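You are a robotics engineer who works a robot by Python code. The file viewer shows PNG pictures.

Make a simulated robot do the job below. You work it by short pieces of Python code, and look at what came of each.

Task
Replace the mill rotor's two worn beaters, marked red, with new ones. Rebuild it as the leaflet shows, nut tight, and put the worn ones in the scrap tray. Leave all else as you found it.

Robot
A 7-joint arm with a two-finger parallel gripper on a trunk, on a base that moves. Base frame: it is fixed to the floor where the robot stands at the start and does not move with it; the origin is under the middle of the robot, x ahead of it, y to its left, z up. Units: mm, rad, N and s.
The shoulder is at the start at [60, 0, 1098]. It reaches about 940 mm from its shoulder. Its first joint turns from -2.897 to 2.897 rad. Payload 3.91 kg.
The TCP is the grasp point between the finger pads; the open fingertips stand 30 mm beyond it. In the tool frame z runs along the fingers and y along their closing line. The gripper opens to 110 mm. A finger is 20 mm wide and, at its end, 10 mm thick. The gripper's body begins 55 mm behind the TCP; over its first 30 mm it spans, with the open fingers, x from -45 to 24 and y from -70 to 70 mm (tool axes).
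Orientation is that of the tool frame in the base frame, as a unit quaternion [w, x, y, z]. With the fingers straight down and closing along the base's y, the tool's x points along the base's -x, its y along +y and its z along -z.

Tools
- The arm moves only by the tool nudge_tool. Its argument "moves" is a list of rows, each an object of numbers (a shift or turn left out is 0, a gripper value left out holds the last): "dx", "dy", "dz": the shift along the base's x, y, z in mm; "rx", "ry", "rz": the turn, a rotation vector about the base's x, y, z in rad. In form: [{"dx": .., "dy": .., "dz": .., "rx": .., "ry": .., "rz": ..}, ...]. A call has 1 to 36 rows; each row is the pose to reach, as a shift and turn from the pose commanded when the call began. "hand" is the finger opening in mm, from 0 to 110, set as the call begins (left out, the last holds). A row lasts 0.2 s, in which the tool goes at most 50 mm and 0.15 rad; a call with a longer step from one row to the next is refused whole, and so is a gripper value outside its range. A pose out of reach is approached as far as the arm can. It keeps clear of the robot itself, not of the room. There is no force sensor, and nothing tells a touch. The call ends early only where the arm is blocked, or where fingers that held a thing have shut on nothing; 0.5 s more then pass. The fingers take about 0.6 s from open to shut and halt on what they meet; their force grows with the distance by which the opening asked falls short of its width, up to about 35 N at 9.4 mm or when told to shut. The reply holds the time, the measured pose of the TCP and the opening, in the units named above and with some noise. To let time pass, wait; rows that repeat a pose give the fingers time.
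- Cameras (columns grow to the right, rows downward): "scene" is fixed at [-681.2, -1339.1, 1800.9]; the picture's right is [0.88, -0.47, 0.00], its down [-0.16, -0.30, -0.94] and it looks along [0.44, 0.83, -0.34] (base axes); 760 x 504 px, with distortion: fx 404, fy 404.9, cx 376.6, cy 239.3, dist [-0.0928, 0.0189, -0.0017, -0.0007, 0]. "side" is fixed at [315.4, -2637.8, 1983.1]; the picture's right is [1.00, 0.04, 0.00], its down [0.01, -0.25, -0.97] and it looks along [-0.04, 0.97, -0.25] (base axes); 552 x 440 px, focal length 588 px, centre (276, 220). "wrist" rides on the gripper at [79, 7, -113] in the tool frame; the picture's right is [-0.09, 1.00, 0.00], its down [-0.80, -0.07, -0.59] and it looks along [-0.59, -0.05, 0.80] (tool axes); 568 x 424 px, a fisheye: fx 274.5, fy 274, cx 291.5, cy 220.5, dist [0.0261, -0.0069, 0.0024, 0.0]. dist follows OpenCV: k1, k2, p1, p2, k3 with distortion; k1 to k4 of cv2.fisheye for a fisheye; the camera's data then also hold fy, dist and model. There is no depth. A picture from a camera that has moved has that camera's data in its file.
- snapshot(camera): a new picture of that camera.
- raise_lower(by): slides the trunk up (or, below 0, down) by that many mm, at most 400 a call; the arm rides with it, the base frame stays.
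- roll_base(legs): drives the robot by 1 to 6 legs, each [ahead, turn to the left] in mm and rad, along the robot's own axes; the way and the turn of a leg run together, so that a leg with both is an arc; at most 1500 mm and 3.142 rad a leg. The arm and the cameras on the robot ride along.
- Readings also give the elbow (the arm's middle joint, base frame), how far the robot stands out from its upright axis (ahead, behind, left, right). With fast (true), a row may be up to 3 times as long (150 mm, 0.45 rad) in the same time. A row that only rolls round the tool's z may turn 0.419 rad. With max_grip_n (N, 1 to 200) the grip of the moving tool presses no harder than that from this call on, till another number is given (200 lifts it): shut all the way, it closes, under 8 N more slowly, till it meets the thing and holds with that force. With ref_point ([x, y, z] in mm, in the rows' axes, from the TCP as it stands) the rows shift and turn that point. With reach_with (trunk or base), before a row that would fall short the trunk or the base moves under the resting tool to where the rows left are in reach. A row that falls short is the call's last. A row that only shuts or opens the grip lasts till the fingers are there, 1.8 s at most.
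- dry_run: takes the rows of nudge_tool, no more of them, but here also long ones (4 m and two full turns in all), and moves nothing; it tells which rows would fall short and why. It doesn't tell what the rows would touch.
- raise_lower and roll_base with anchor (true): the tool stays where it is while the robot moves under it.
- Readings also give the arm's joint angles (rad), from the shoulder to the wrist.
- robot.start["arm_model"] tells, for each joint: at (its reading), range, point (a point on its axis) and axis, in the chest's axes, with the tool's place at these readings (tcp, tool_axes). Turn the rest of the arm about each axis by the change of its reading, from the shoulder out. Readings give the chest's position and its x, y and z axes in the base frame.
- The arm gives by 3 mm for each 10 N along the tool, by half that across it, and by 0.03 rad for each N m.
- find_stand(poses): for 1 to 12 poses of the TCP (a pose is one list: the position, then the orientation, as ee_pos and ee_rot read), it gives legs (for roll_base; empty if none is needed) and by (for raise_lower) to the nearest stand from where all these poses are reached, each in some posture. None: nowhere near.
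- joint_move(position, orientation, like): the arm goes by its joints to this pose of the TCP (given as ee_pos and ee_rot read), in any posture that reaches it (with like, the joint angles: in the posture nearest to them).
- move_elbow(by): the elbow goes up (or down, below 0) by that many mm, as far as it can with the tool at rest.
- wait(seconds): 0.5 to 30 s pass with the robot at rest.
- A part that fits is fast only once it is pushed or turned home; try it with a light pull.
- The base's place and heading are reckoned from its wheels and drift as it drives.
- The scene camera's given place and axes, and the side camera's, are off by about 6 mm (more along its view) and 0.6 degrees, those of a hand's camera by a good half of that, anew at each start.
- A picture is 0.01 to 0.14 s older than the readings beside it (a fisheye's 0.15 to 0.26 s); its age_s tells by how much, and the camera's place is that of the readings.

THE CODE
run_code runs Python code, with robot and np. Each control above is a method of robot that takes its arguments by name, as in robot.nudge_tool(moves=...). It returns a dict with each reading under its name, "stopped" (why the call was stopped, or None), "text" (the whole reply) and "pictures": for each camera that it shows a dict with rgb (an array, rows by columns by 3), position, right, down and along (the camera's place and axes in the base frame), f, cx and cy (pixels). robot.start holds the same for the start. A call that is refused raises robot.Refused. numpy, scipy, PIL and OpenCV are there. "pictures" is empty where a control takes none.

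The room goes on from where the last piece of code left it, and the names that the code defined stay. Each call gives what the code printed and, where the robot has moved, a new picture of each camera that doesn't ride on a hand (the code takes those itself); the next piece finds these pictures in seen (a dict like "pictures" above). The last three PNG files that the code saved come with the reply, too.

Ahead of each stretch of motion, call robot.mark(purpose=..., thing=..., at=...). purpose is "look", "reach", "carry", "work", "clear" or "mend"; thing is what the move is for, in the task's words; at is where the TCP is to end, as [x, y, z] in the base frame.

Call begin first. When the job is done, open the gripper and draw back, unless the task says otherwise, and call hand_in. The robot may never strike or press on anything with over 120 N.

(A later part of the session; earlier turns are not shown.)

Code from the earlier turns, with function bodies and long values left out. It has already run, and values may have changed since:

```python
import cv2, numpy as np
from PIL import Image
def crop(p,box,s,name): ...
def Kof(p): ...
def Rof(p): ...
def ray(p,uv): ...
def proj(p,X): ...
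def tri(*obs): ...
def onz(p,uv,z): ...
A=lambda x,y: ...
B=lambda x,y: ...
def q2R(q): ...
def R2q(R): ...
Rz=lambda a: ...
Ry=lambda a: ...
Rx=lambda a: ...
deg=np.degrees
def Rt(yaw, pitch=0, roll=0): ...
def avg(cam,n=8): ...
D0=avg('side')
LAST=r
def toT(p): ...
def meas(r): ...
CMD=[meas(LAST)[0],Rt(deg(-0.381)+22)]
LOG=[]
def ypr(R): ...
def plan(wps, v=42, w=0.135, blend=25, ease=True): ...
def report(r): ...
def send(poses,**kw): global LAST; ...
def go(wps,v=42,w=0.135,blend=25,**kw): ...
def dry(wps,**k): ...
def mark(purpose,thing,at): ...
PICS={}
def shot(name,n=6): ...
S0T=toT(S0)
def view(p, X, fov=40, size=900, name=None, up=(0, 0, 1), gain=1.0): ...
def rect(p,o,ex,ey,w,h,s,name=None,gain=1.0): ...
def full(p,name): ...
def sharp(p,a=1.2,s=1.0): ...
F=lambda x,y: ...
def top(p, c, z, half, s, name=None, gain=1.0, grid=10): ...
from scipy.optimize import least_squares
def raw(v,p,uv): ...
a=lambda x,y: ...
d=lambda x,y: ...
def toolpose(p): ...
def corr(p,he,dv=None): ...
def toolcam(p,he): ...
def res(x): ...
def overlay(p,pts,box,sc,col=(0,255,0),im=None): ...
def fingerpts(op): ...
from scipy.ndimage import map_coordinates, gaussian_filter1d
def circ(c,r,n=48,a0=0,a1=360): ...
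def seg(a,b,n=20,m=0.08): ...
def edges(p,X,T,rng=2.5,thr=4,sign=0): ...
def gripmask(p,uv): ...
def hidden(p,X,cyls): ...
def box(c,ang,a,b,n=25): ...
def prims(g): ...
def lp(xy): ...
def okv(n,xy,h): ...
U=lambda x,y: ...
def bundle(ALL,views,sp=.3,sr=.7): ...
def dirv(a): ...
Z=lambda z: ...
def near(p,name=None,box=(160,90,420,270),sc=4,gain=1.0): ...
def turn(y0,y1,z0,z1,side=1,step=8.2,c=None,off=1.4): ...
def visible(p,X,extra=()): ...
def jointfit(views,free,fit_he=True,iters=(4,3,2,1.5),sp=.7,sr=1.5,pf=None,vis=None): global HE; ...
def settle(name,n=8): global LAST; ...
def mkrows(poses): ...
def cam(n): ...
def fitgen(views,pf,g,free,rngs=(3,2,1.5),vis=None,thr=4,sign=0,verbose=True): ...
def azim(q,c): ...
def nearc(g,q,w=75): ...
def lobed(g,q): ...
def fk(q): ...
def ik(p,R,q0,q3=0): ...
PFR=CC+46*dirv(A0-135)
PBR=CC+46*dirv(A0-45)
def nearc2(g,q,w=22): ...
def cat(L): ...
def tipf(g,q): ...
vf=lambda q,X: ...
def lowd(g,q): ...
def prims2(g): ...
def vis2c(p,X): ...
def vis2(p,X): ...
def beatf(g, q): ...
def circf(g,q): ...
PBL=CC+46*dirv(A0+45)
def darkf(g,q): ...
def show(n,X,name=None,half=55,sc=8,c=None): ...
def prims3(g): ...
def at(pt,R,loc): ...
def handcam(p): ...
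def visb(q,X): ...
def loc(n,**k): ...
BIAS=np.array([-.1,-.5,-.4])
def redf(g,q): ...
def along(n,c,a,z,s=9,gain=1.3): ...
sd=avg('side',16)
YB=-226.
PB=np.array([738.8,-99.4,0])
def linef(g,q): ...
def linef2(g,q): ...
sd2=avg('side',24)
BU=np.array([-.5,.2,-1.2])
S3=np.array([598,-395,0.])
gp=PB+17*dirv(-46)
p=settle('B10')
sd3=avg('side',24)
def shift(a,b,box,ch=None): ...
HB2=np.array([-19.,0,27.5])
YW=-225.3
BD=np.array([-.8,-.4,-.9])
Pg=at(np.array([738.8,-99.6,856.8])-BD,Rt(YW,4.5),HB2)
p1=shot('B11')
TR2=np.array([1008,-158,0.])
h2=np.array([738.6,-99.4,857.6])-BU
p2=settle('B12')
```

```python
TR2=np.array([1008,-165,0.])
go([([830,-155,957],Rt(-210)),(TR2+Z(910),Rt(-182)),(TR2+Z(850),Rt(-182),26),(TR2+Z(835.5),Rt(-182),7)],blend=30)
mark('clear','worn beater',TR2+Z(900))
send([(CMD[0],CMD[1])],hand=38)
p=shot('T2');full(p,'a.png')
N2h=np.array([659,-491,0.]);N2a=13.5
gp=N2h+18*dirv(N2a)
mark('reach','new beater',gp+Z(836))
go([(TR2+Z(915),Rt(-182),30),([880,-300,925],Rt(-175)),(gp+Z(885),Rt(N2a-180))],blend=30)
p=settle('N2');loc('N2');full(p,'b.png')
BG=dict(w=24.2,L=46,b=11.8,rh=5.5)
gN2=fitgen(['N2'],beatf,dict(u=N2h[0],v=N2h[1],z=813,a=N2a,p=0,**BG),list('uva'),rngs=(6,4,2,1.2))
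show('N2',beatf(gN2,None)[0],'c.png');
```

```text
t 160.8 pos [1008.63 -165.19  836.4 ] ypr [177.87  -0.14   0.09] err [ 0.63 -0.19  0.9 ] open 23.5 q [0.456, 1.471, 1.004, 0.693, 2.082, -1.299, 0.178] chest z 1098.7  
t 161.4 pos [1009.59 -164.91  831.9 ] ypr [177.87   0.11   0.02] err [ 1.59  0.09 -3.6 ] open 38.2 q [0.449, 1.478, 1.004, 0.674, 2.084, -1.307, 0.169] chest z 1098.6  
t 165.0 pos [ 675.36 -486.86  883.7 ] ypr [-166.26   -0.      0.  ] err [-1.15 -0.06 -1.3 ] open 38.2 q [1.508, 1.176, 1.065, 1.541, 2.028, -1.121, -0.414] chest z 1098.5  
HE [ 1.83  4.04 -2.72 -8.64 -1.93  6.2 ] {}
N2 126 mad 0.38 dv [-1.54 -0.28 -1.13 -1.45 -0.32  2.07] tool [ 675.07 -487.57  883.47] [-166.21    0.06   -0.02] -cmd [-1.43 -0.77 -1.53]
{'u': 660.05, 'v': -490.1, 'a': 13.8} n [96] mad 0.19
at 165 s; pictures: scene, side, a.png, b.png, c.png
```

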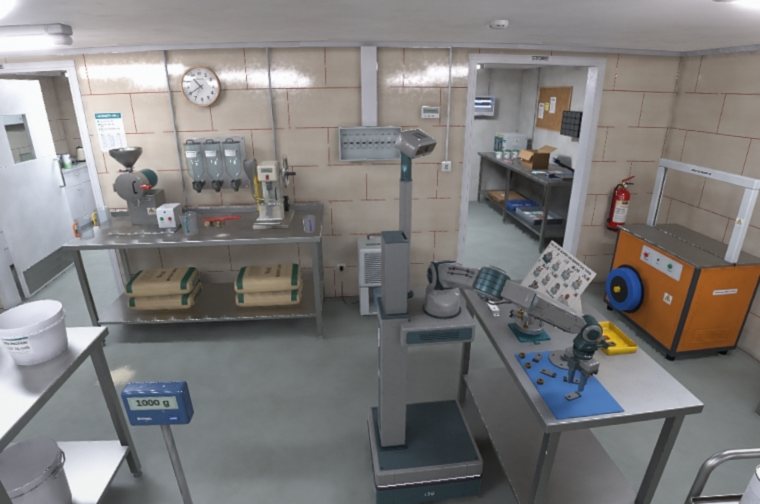

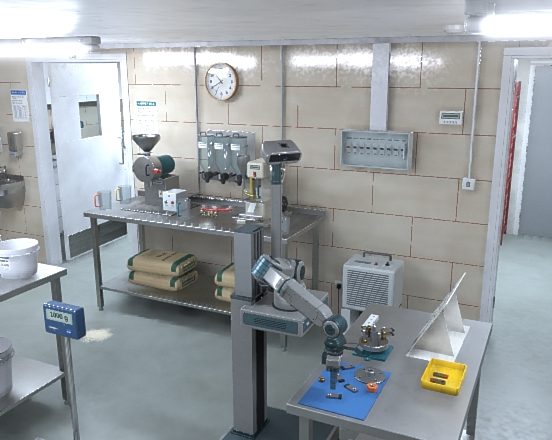

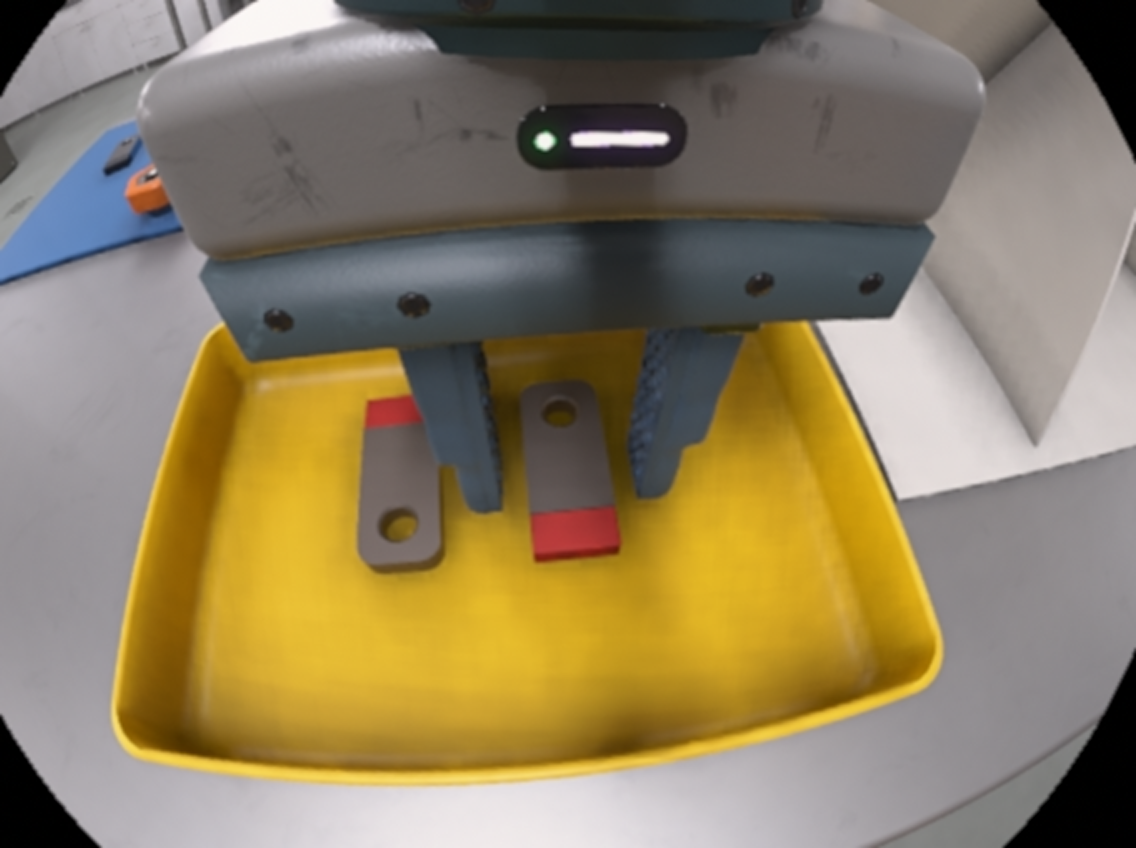

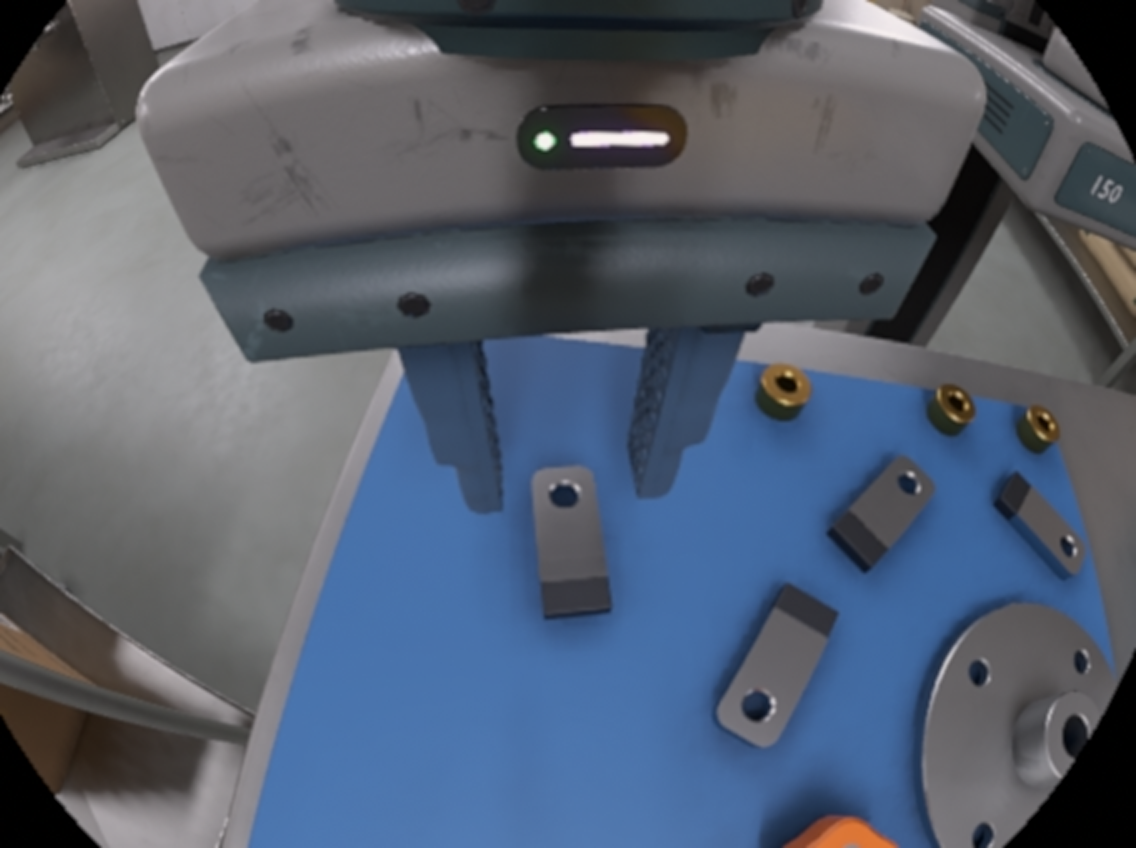

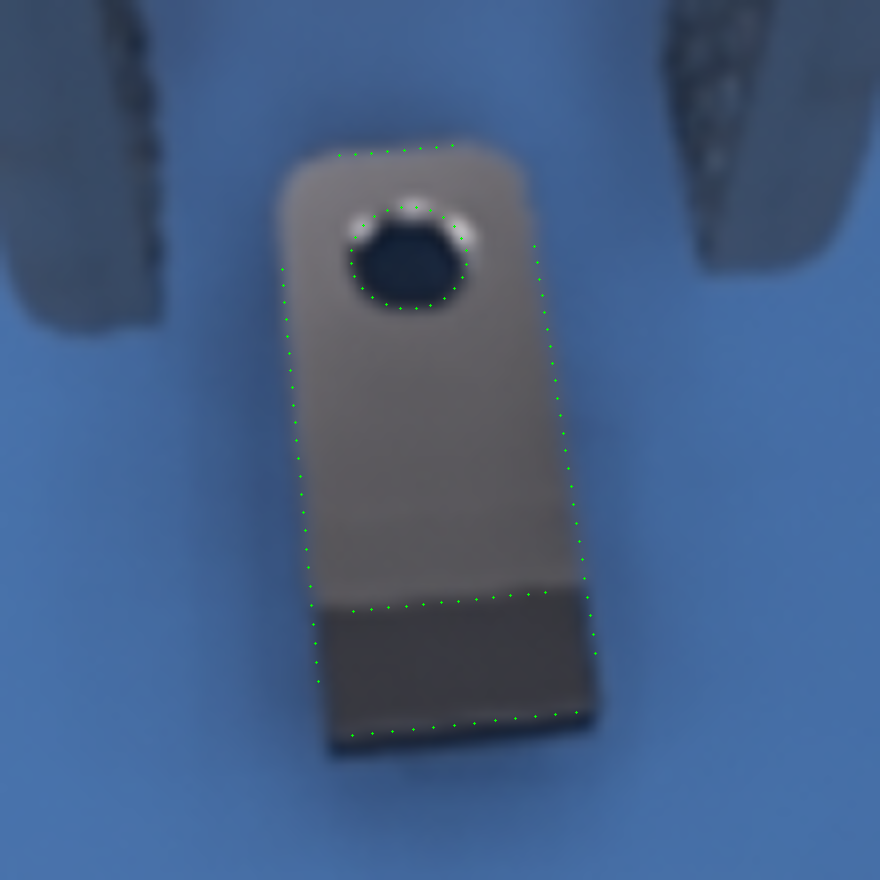

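```python
gp=np.array([659.7,-490.2,0])+18.5*dirv(13.8);Y2_=13.8-180
go([(gp+Z(850)+[1.1,.5,.9],Rt(Y2_),20),(gp+Z(835.7)+[1.1,.5,.9],Rt(Y2_),9)])
send([(CMD[0],CMD[1])],hand=0)
p=shot('N2g');loc('N2g');near(p,'a.png',(160,60,420,270),4)
mark('carry','new beater',PB+18.5*dirv(-46)+Z(883))
go([(gp+Z(875),Rt(Y2_),22),(gp+[25,110,950],Rt(-195)),(PB+18.5*dirv(-46)+[-6,-70,953],Rt(YB))],blend=30)
p=settle('I1');loc('I1');near(p,'b.png',(160,60,460,280),4)
def visb(q,X): return ~((X[:,1]>8)&(X[:,0]>-12))&~((abs(X[:,1])>10)&(abs(X[:,0])<13))
for n,z in(('B12',-22.5),('N2g',-23),('I1',-23)):
    gh=fitgen([handcam(n)],beatf,dict(u=18.5,v=0,z=z,a=180,p=0,**BG),list('uva'),vis=visb)
show(handcam('I1'),beatf(gh,None)[0],'c.png');
```

```text
t 166.6 pos [ 678.64 -485.64  843.1 ] ypr [-166.37   -0.16    0.56] err [-0.13 -0.35  6.5 ] open 37.9 q [1.478, 1.234, 1.011, 1.527, 1.977, -1.059, -0.387] chest z 1097.5  
t 167.2 pos [ 680.25 -484.56  844.3 ] ypr [-166.37   -0.15    0.45] err [1.49 0.73 7.7 ] open 0.0 q [1.477, 1.234, 1.012, 1.527, 1.979, -1.059, -0.389] chest z 1097.1  
HE [ 1.83  4.04 -2.72 -8.64 -1.93  6.2 ] {}
N2g 100 mad 0.33 dv [-0.41  0.8  -2.03  0.67  0.93  1.01] tool [ 679.04 -485.23  841.04] [-166.28   -0.17    0.33] -cmd [0.28 0.05 4.44]
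t 169.8 pos [ 744.33 -181.59  954.9 ] ypr [134.02   0.06  -0.1 ] err [-1.33  1.11  1.9 ] open 0.0 q [1.093, 0.78, 1.04, 1.99, 2.264, -0.906, 1.23] chest z 1098.8  
HE [ 1.83  4.04 -2.72 -8.64 -1.93  6.2 ] {}
I1 237 mad 0.25 dv [-0.09  0.07 -0.92  0.79 -1.88  0.67] tool [ 743.42 -182.98  954.02] [134.2   -0.04  -0.41] -cmd [-2.23 -0.28  1.02]
{'u': 18.49, 'v': 0.35, 'a': 180.59} n [68] mad 0.40
{'u': 17.6, 'v': 0.59, 'a': 181.71} n [14] mad 0.29
{'u': 17.38, 'v': 6.76, 'a': 190.79} n [9] mad 0.13
at 170 s; pictures: scene, side, a.png, b.png, c.png
```

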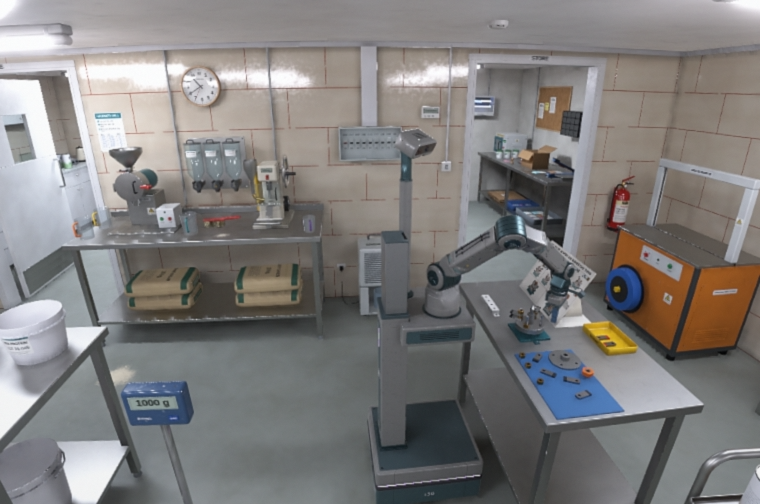

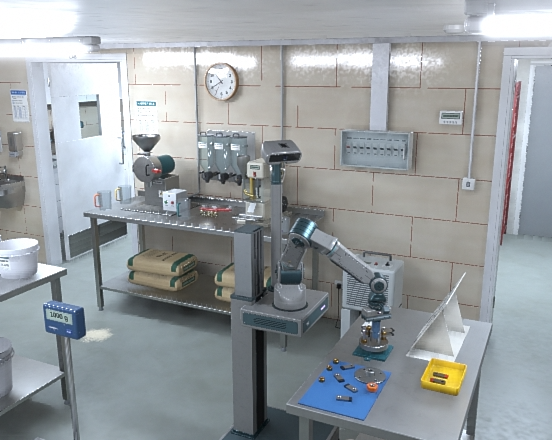

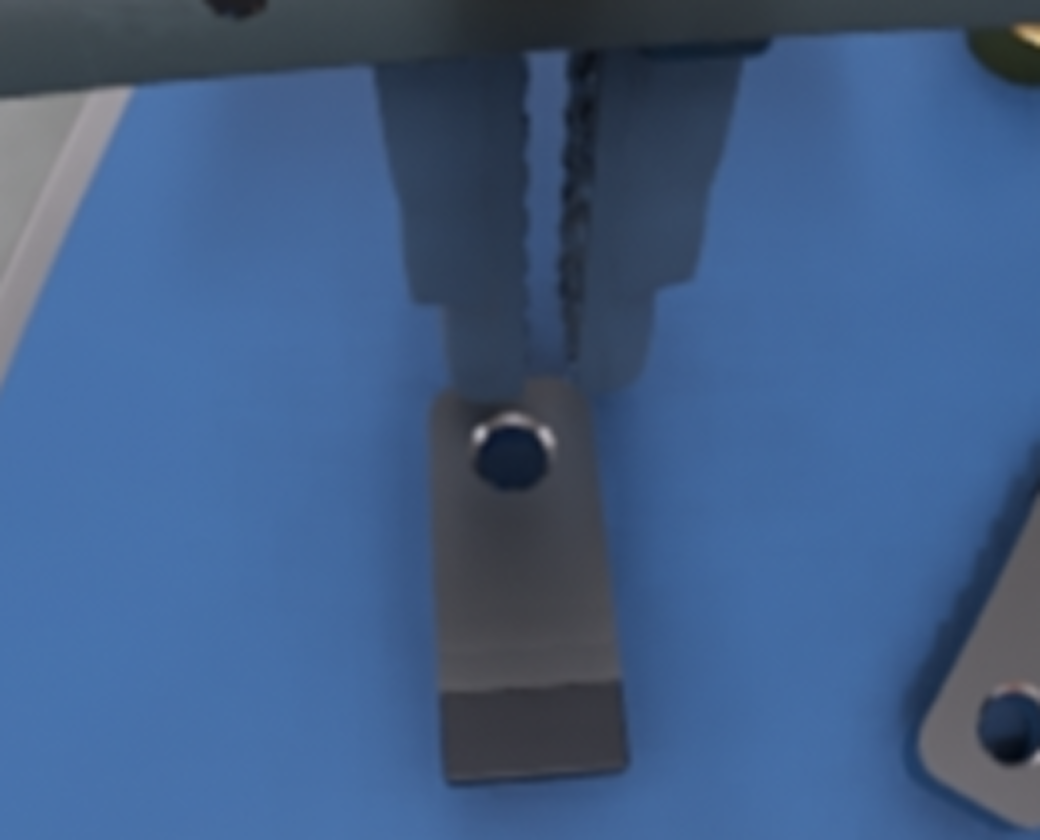

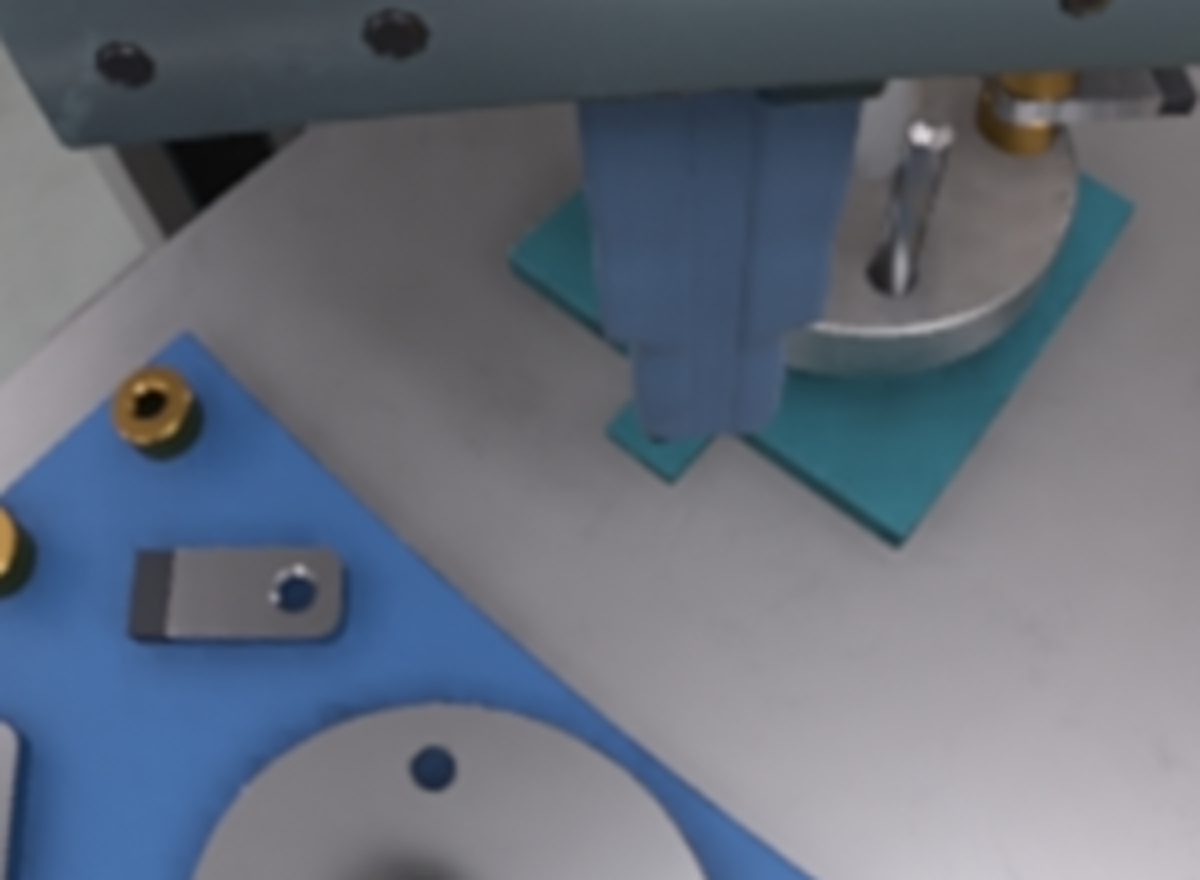

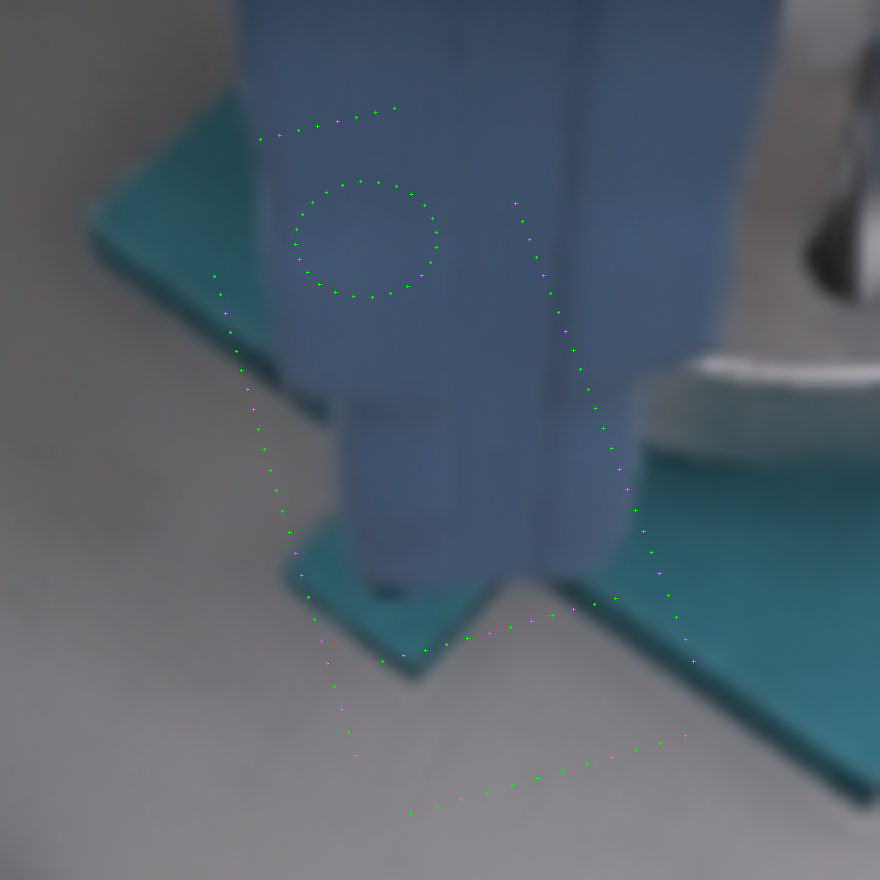

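```python
for l in LOG[-3:]: print(l[2]['text'].split('joint angles')[0].replace('\n',' | '),l[2]['elbow'])
q=cam('N2g');NB=lambda x,y,box=(160,60,420,270),sc=4:(box[2]-1-((x+.5)/sc-.5),box[3]-1-((y+.5)/sc-.5))
h=onz(q,NB(512,452),813);t=onz(q,NB(537,772),813);print(h,t,deg(np.arctan2(*(t-h)[1::-1])))
s=toT(avg('scene',10));d_=toT(avg('side',10))
Image.fromarray(np.hstack([top(S0T,(696,-400),813,200,1.9,grid=50),top(s,(696,-400),813,200,1.9,grid=50)])).save('a.png')
crop(d_,(290,305,480,430),7,'b.png');full(PICS['I1'],'c.png')
```

```text
time: 166.6 | ee_pos: [447.3, -704.5, 843.1] | ee_rot: [0.005, 0.997, -0.073, 0.001] | opening: 37.9 |  [195.7, -513.8, 1202.6]
time: 167.2 | ee_pos: [449.2, -704.1, 844.3] | ee_rot: [0.004, 0.997, -0.073, 0.001] | opening: 0.0 |  [196.1, -513.6, 1205.9]
time: 169.8 | ee_pos: [622.1, -447.2, 954.9] | ee_rot: [-0.001, 0.829, -0.559, 0.0] | opening: 0.0 |  [327.1, -432.9, 1355.1]
[ 699.09 -486.97  813.  ] [ 743.13 -477.35  813.  ] 12.328113593254177
at 170 s; pictures: a.png, b.png, c.png
```

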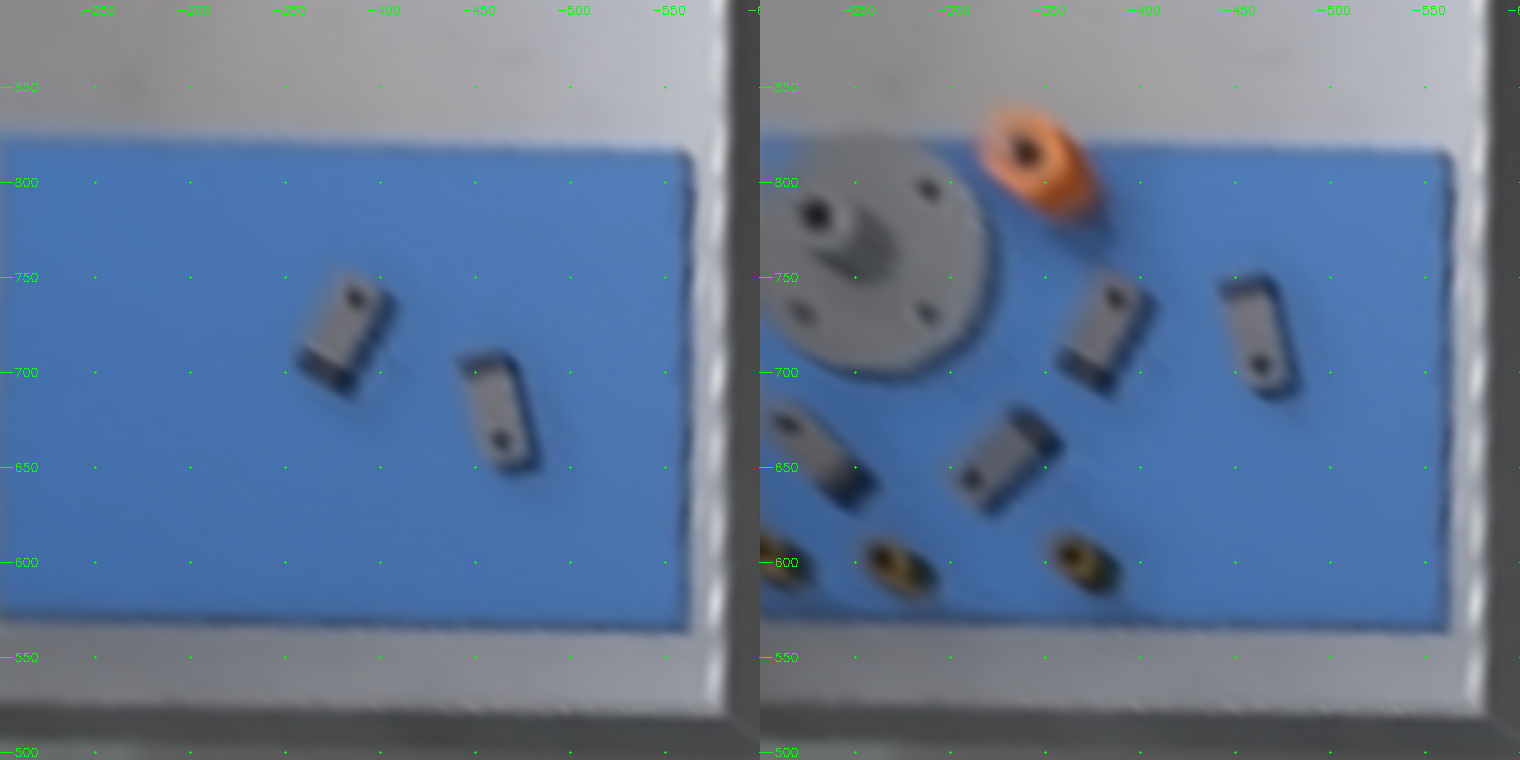

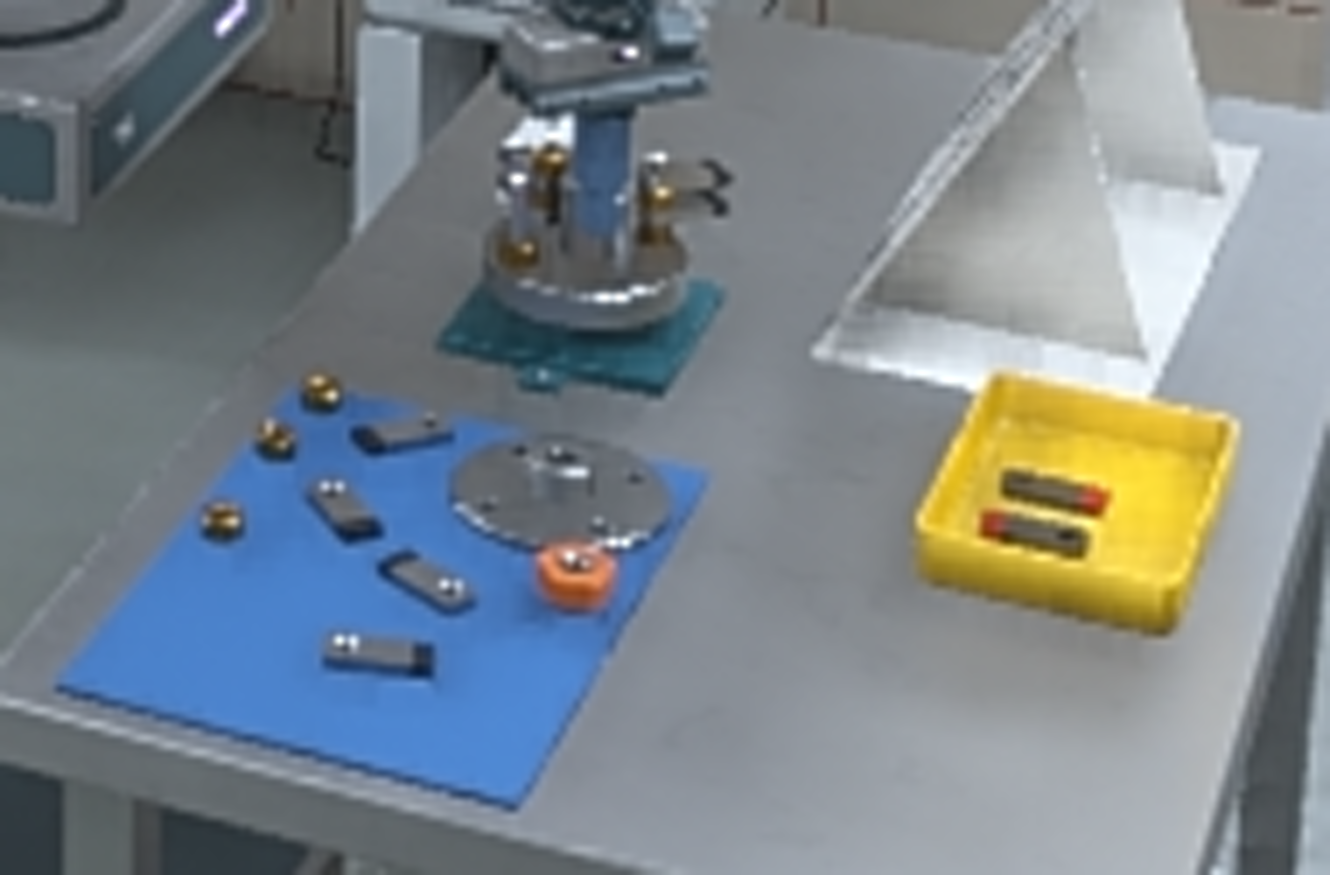

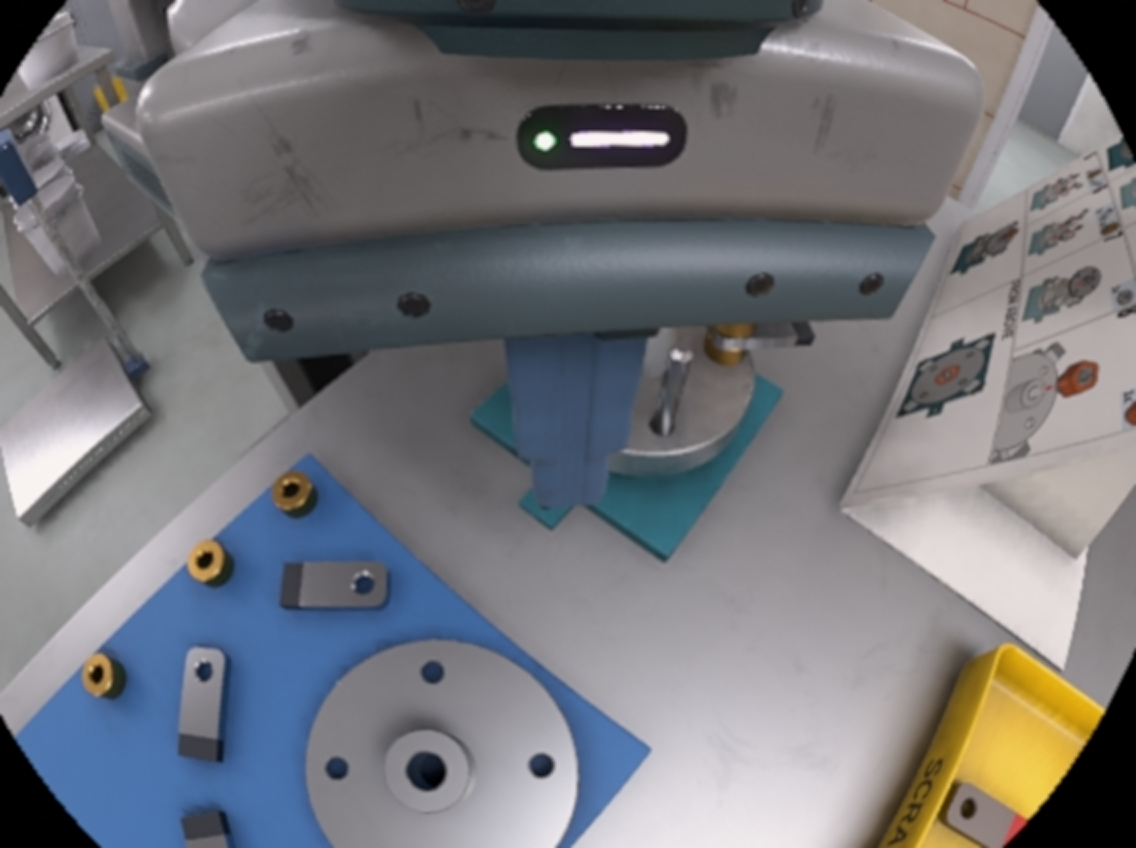

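```python
def fitbeater(n,h,a,z=813,rngs=(6,4,2,1.2)):
    g=fitgen([n],beatf,dict(u=h[0],v=h[1],z=z,a=a,p=0,**BG),list('uva'),rngs=rngs)
    q=cam(n);X,T=beatf(g,q);e,nn,ok=edges(q,X,T,1.2);g['n']=int(ok.sum());return g
def pick_beater(name,h,a,flip,d=18.5,zg=835.7):
    # hand stands over it; measure, come down, check, close
    p=settle(name);q=loc(name);g=fitbeater(name,h,a)
    show(name,beatf(g,None)[0],'a.png',sc=6)
    assert g['n']>70 and np.hypot(g['u']-h[0],g['v']-h[1])<5,'not where expected'
    b=.6*(q['tool'][0]-CMD[0])+.4*np.array([-.8,-.6,-.6]);b[2]=-.6
    gp=np.array([g['u'],g['v'],0])+d*dirv(g['a']);R=Rt(g['a']-(180 if flip else 0))
    r=go([(gp+Z(850)-b,R,20),(gp+Z(zg)-b,R,9)])
    p=shot(name+'d');q=loc(name+'d');g2=fitbeater(name+'d',(g['u'],g['v']),g['a'],rngs=(4,2,1.2))
    near(p,'a.png',(160,60,420,270),3.5)
    assert meas(r)[0][2]<zg+3.2 and g2['n']>70 and np.hypot(g['u']-g2['u'],g['v']-g2['v'])<2.5,'check failed'
    r=send([(CMD[0],CMD[1])],hand=0)
    assert 20<r['opening']<26,'no grip'
    return gp,g2
N2h=np.array([699.3,-488,0]);N2a=12.5;gp=N2h+18.5*dirv(N2a)
mark('mend','new beater',gp+Z(836))
go([(gp+[4,50,915],Rt(-175)),(gp+Z(880),Rt(N2a-180),28)],hand=40)
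gp,g2=pick_beater('N2b',N2h,N2a,True)
```

```text
t 172.8 pos [ 717.47 -485.37  876.6 ] ypr [-167.52    0.23    0.02] err [ 0.11 -1.38 -3.4 ] open 40.1 q [1.4, 1.215, 1.044, 1.424, 2.04, -1.145, -0.391] chest z 1098.6  
HE [ 1.83  4.04 -2.72 -8.64 -1.93  6.2 ] {}
N2b 172 mad 0.26 dv [ 0.57 -0.22 -0.61 -1.19 -1.37  0.64] tool [ 716.06 -485.36  877.59] [-167.55    0.16    0.14] -cmd [-1.3  -1.36 -2.41]
{'u': 699.12, 'v': -490.29, 'a': 13.71} n [99] mad 0.18
t 174.4 pos [ 718.54 -485.37  835.8 ] ypr [-166.26    0.22    0.13] err [ 0.35 -0.52 -0.5 ] open 39.7 q [1.386, 1.292, 1.023, 1.405, 1.977, -1.108, -0.393] chest z 1099.4  
HE [ 1.83  4.04 -2.72 -8.64 -1.93  6.2 ] {}
N2bd 133 mad 0.33 dv [-0.39  1.39  0.39  2.01  0.06  2.53] tool [ 717.15 -484.13  835.92] [-166.13    0.22   -0.12] -cmd [-1.04  0.72 -0.38]
{'u': 700.21, 'v': -488.68, 'a': 13.77} n [90] mad 0.27
t 175.0 pos [ 718.36 -485.45  835.8 ] ypr [-166.26    0.11    0.01] err [ 0.16 -0.59 -0.5 ] open 23.1 q [1.388, 1.292, 1.023, 1.405, 1.977, -1.108, -0.394] chest z 1099.3
at 175 s; pictures: scene, side, a.png
```

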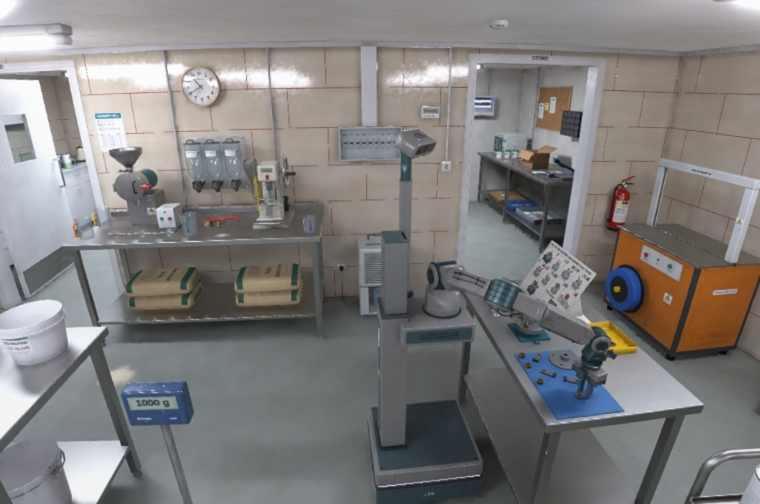

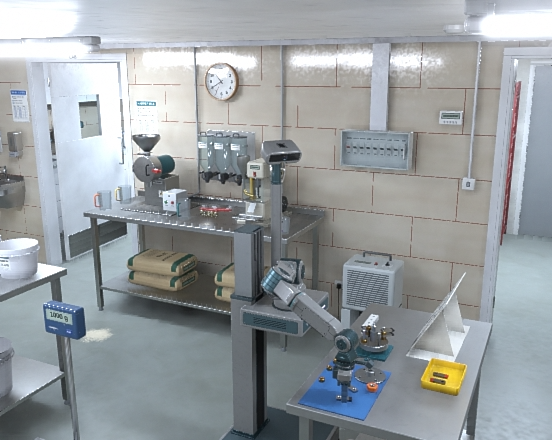

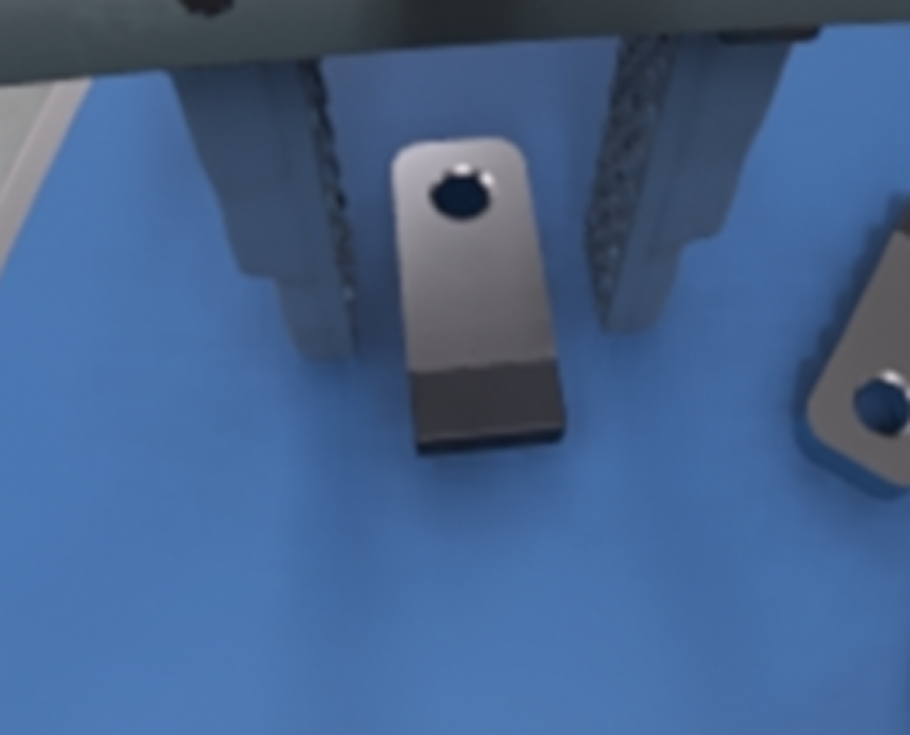

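```python
mark('carry','new beater',PB+18*dirv(-46)+Z(883))
tg=np.array([738.6,-99.4,0])+18*dirv(-46)-np.array([-1,-.3,0])
go([(gp+Z(875),CMD[1],22),(gp+[10,110,955],Rt(-195)),(tg+[0,-25,957],Rt(YB)),(tg+Z(953),Rt(YB),20),(tg+Z(943),Rt(YB),8)],blend=30)
assert LAST['opening']>20
p=settle('I2');loc('I2');near(p,'b.png',(160,60,420,270),4)
gh=fitgen([handcam('I2')],beatf,dict(u=18.5,v=0,z=-23,a=180,p=0,**BG),list('uva'),vis=visb)
show(handcam('I2'),beatf(gh,None)[0],'c.png')
def pinf(g,q,z0=None):
    top_=np.array([g['u'],g['v'],g['z']]);base=np.array([g['bu'],g['bv'],840.]);ax=top_-base;ax/=np.linalg.norm(ax)
    d=top_-q['position'];e=np.cross(ax,d);e/=np.linalg.norm(e)
    a=azim(q,top_);L=[circ(top_,g['rt'],9,a+130,a+230)]
    for s in(-1,1): L.append(seg(top_-3.5*ax+s*g['r']*e,top_-g['len']*ax+s*g['r']*e,16,0))
    return cat(L)
PG=dict(z=904,rt=3.3,r=5,len=25)
ims=[]
for n in('B8','B10','I1'):
    g=fitgen([n],pinf,dict(u=738.6,v=-99.4,bu=738.6,bv=-99.4,**PG),['u','v','r'],vis=lambda q,X:np.ones(len(X),bool),rngs=(3,2,1.5),thr=2)
    ims.append(show(n,np.vstack([pinf(g,cam(n))[0],circ((g['u'],g['v'],904),3.3,16)[0],circ((738.6,-99.4,852),6.5,20)[0]]),half=30,sc=9))
Image.fromarray(np.hstack(ims)).save('a.png')
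for vs,c in((['A','I','L','M','N','K'],PFR),(['C','E','G','S','M'],PBL)):
    fitgen([v for v in vs if v!='G'],circf,dict(u=c[0],v=c[1],z=904,r=3.3),list('uvzr'),rngs=(2,1.5,1))
```

```text
t 178.5 pos [ 749.94 -113.54  942.9 ] ypr [134.27  -0.03  -0.16] err [-2.17 -1.49 -0.1 ] open 23.0 q [0.937, 0.773, 1.019, 2.026, 2.253, -0.871, 1.396] chest z 1097.7  
HE [ 1.83  4.04 -2.72 -8.64 -1.93  6.2 ] {}
I2 221 mad 0.25 dv [-0.   -0.2  -0.67  0.46 -0.89 -0.49] tool [ 749.77 -112.94  942.82] [134.37  -0.04  -0.21] -cmd [-2.33 -0.89 -0.18]
{'u': 18.65, 'v': -0.14, 'a': 179.89} n [60] mad 0.40
{'u': 730.12, 'v': -86.85, 'r': 4.01} n [23] mad 0.25
{'u': 738.2, 'v': -99.18, 'r': 3.6} n [34] mad 0.23
{'u': 739.34, 'v': -100.75, 'r': 5.13} n [38] mad 0.14
{'u': 673.1, 'v': -98.59, 'z': 907.53, 'r': 3.13} n [38, 40, 40, 40, 40, 25] mad 0.16
{'u': 738.86, 'v': -34.96, 'z': 900.55, 'r': 3.26} n [30, 27, 22, 0] mad 0.18
at 179 s; pictures: scene, side, b.png, c.png, a.png
```

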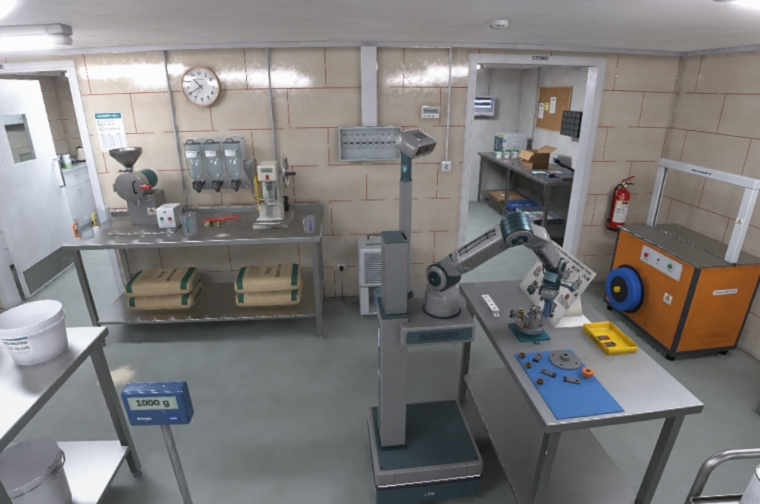

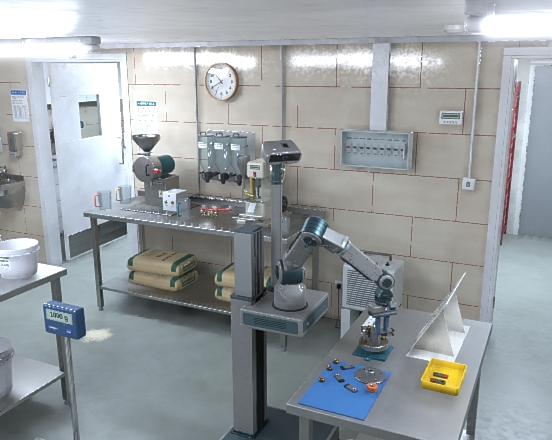

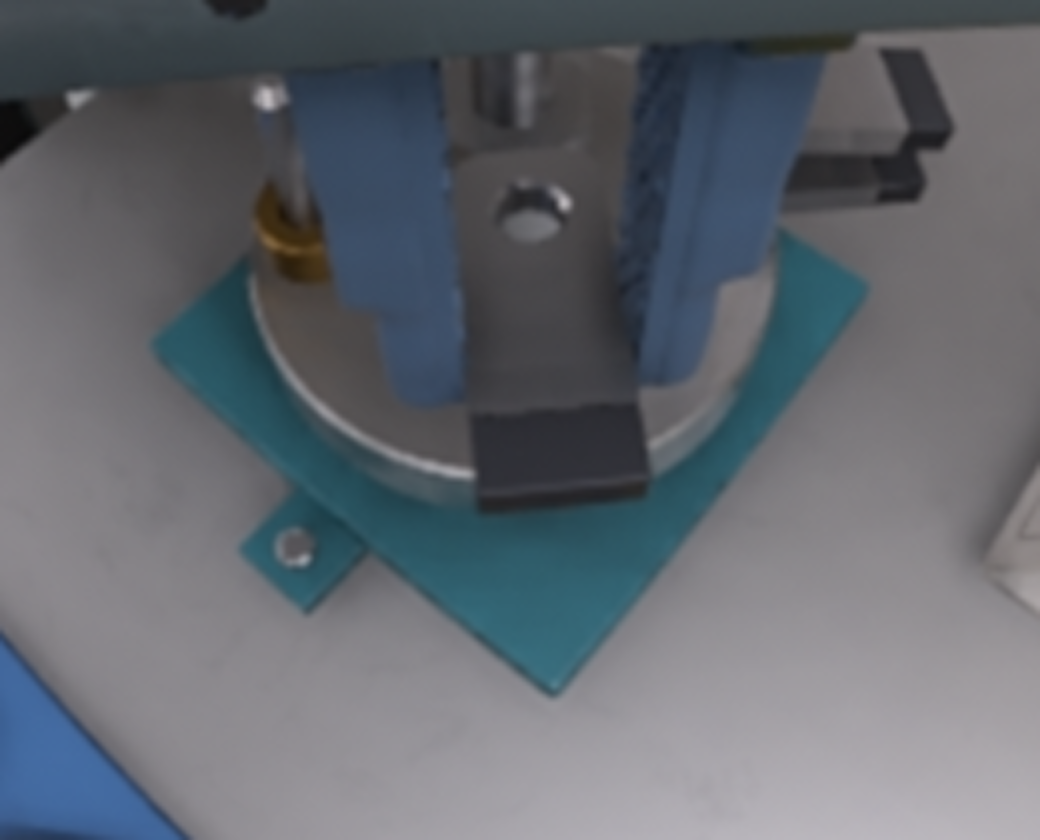

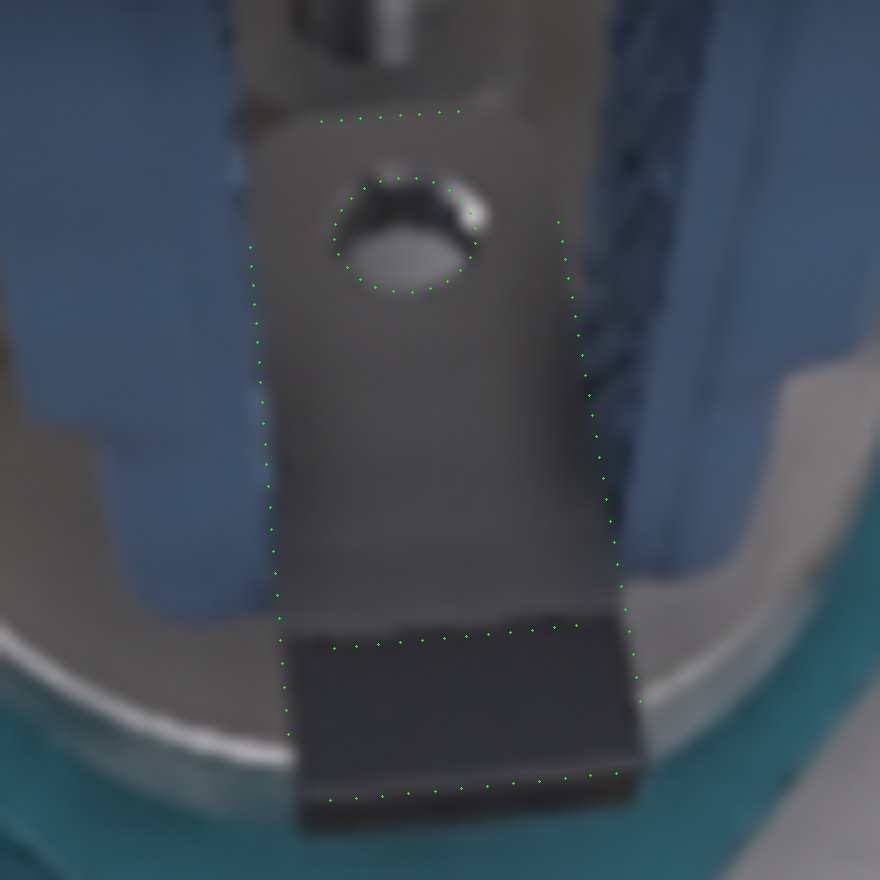

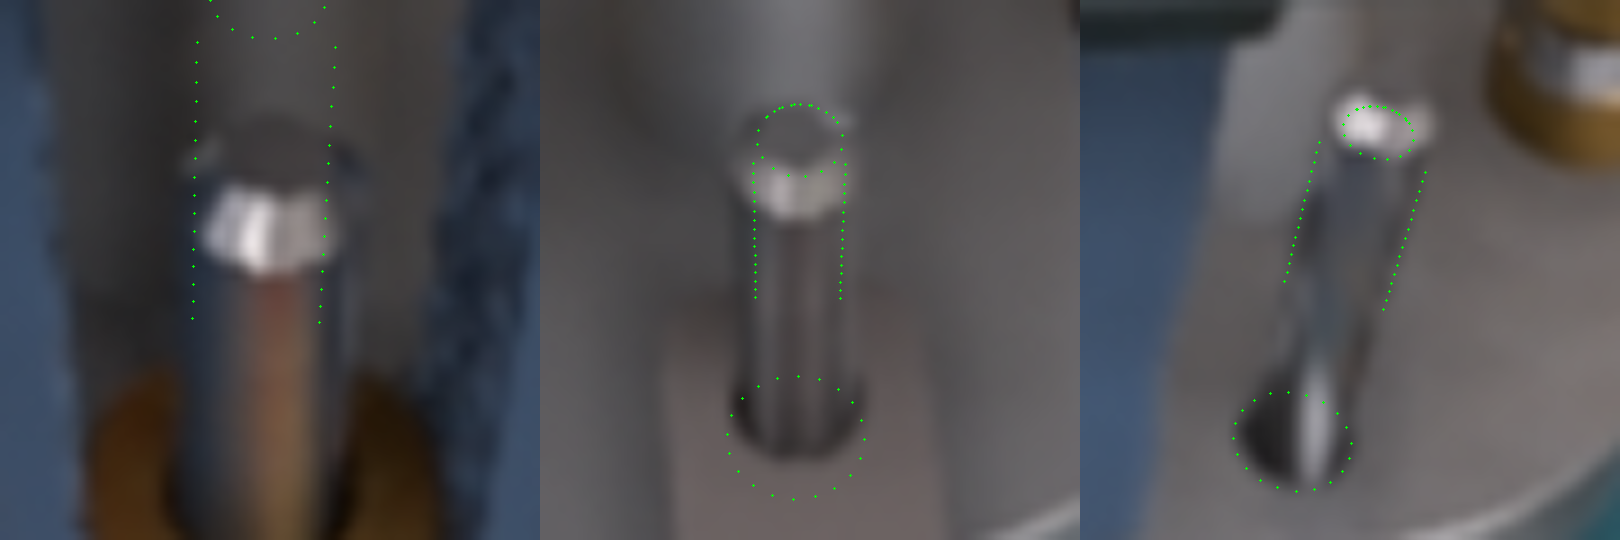

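```python
def holepos(n,hl):
    t,R=cam(n)['tool'];return t+R@np.array(hl,float)
def align(name,hl,pin,zh,tol=0.9,tries=2):
    # hl: hole in the tool frame; picture `name` is taken and located already
    for k in range(tries+1):
        e=np.r_[np.array(pin[:2])-holepos(name,hl)[:2],0];print('hole off by',e[:2])
        if np.hypot(*e[:2])<tol or k==tries: break
        t=CMD[0]+e;t[2]=zh-.7*k
        send([((CMD[0]+t)/2+.4*e,CMD[1]),(t,CMD[1])]);name+='+';settle(name);loc(name)
    return e,name
hl=[-18.9,-.1,27]
e,nm=align('I2',hl,(738.5,-99.0),938.5)
assert np.hypot(*e[:2])<1.3
t=CMD[0]+.7*e
r=send([(np.r_[t[:2],z],CMD[1]) for z in(935.5,932.5,929.5)])
p=shot('I3');loc('I3');near(p,'a.png',(160,60,420,270),4);
```

```text
hole off by [1.79 0.3 ]
t 179.7 pos [ 754.22 -111.59  940.  ] ypr [134.27  -0.03  -0.16] err [0.33 0.16 1.5 ] open 23.0 q [0.927, 0.784, 1.009, 2.018, 2.244, -0.867, 1.4] chest z 1097.7  
HE [ 1.83  4.04 -2.72 -8.64 -1.93  6.2 ] {}
I2+ 224 mad 0.25 dv [ 0.47  0.11 -1.35  0.93 -1.27  0.7 ] tool [ 752.63 -112.88  938.47] [134.36   0.06  -0.18] -cmd [-1.26 -1.14 -0.03]
hole off by [-1.03  0.22]
t 181.0 pos [ 752.4  -112.43  938.4 ] ypr [134.27  -0.03  -0.16] err [-0.46 -0.9   0.6 ] open 23.0 q [0.923, 0.784, 1.005, 2.023, 2.241, -0.862, 1.405] chest z 1097.7  
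HE [ 1.83  4.04 -2.72 -8.64 -1.93  6.2 ] {}
I2++ 228 mad 0.25 dv [ 0.06 -0.38 -1.52  1.11 -0.85  1.56] tool [ 751.73 -111.84  937.16] [134.32  -0.01  -0.24] -cmd [-1.13 -0.31 -0.64]
hole off by [-0.19 -0.83]
t 182.4 pos [ 752.96 -112.74  928.7 ] ypr [134.17  -0.03  -0.16] err [ 0.23 -0.64 -0.8 ] open 23.0 q [0.911, 0.796, 0.988, 2.025, 2.225, -0.848, 1.415] chest z 1097.7  
HE [ 1.83  4.04 -2.72 -8.64 -1.93  6.2 ] {}
I3 207 mad 0.25 dv [-0.71 -0.19 -0.15  0.15 -0.22  1.48] tool [ 751.68 -112.15  930.  ] [134.3   -0.06  -0.2 ] -cmd [-1.05 -0.04  0.5 ]
at 182 s; pictures: scene, side, a.png
```

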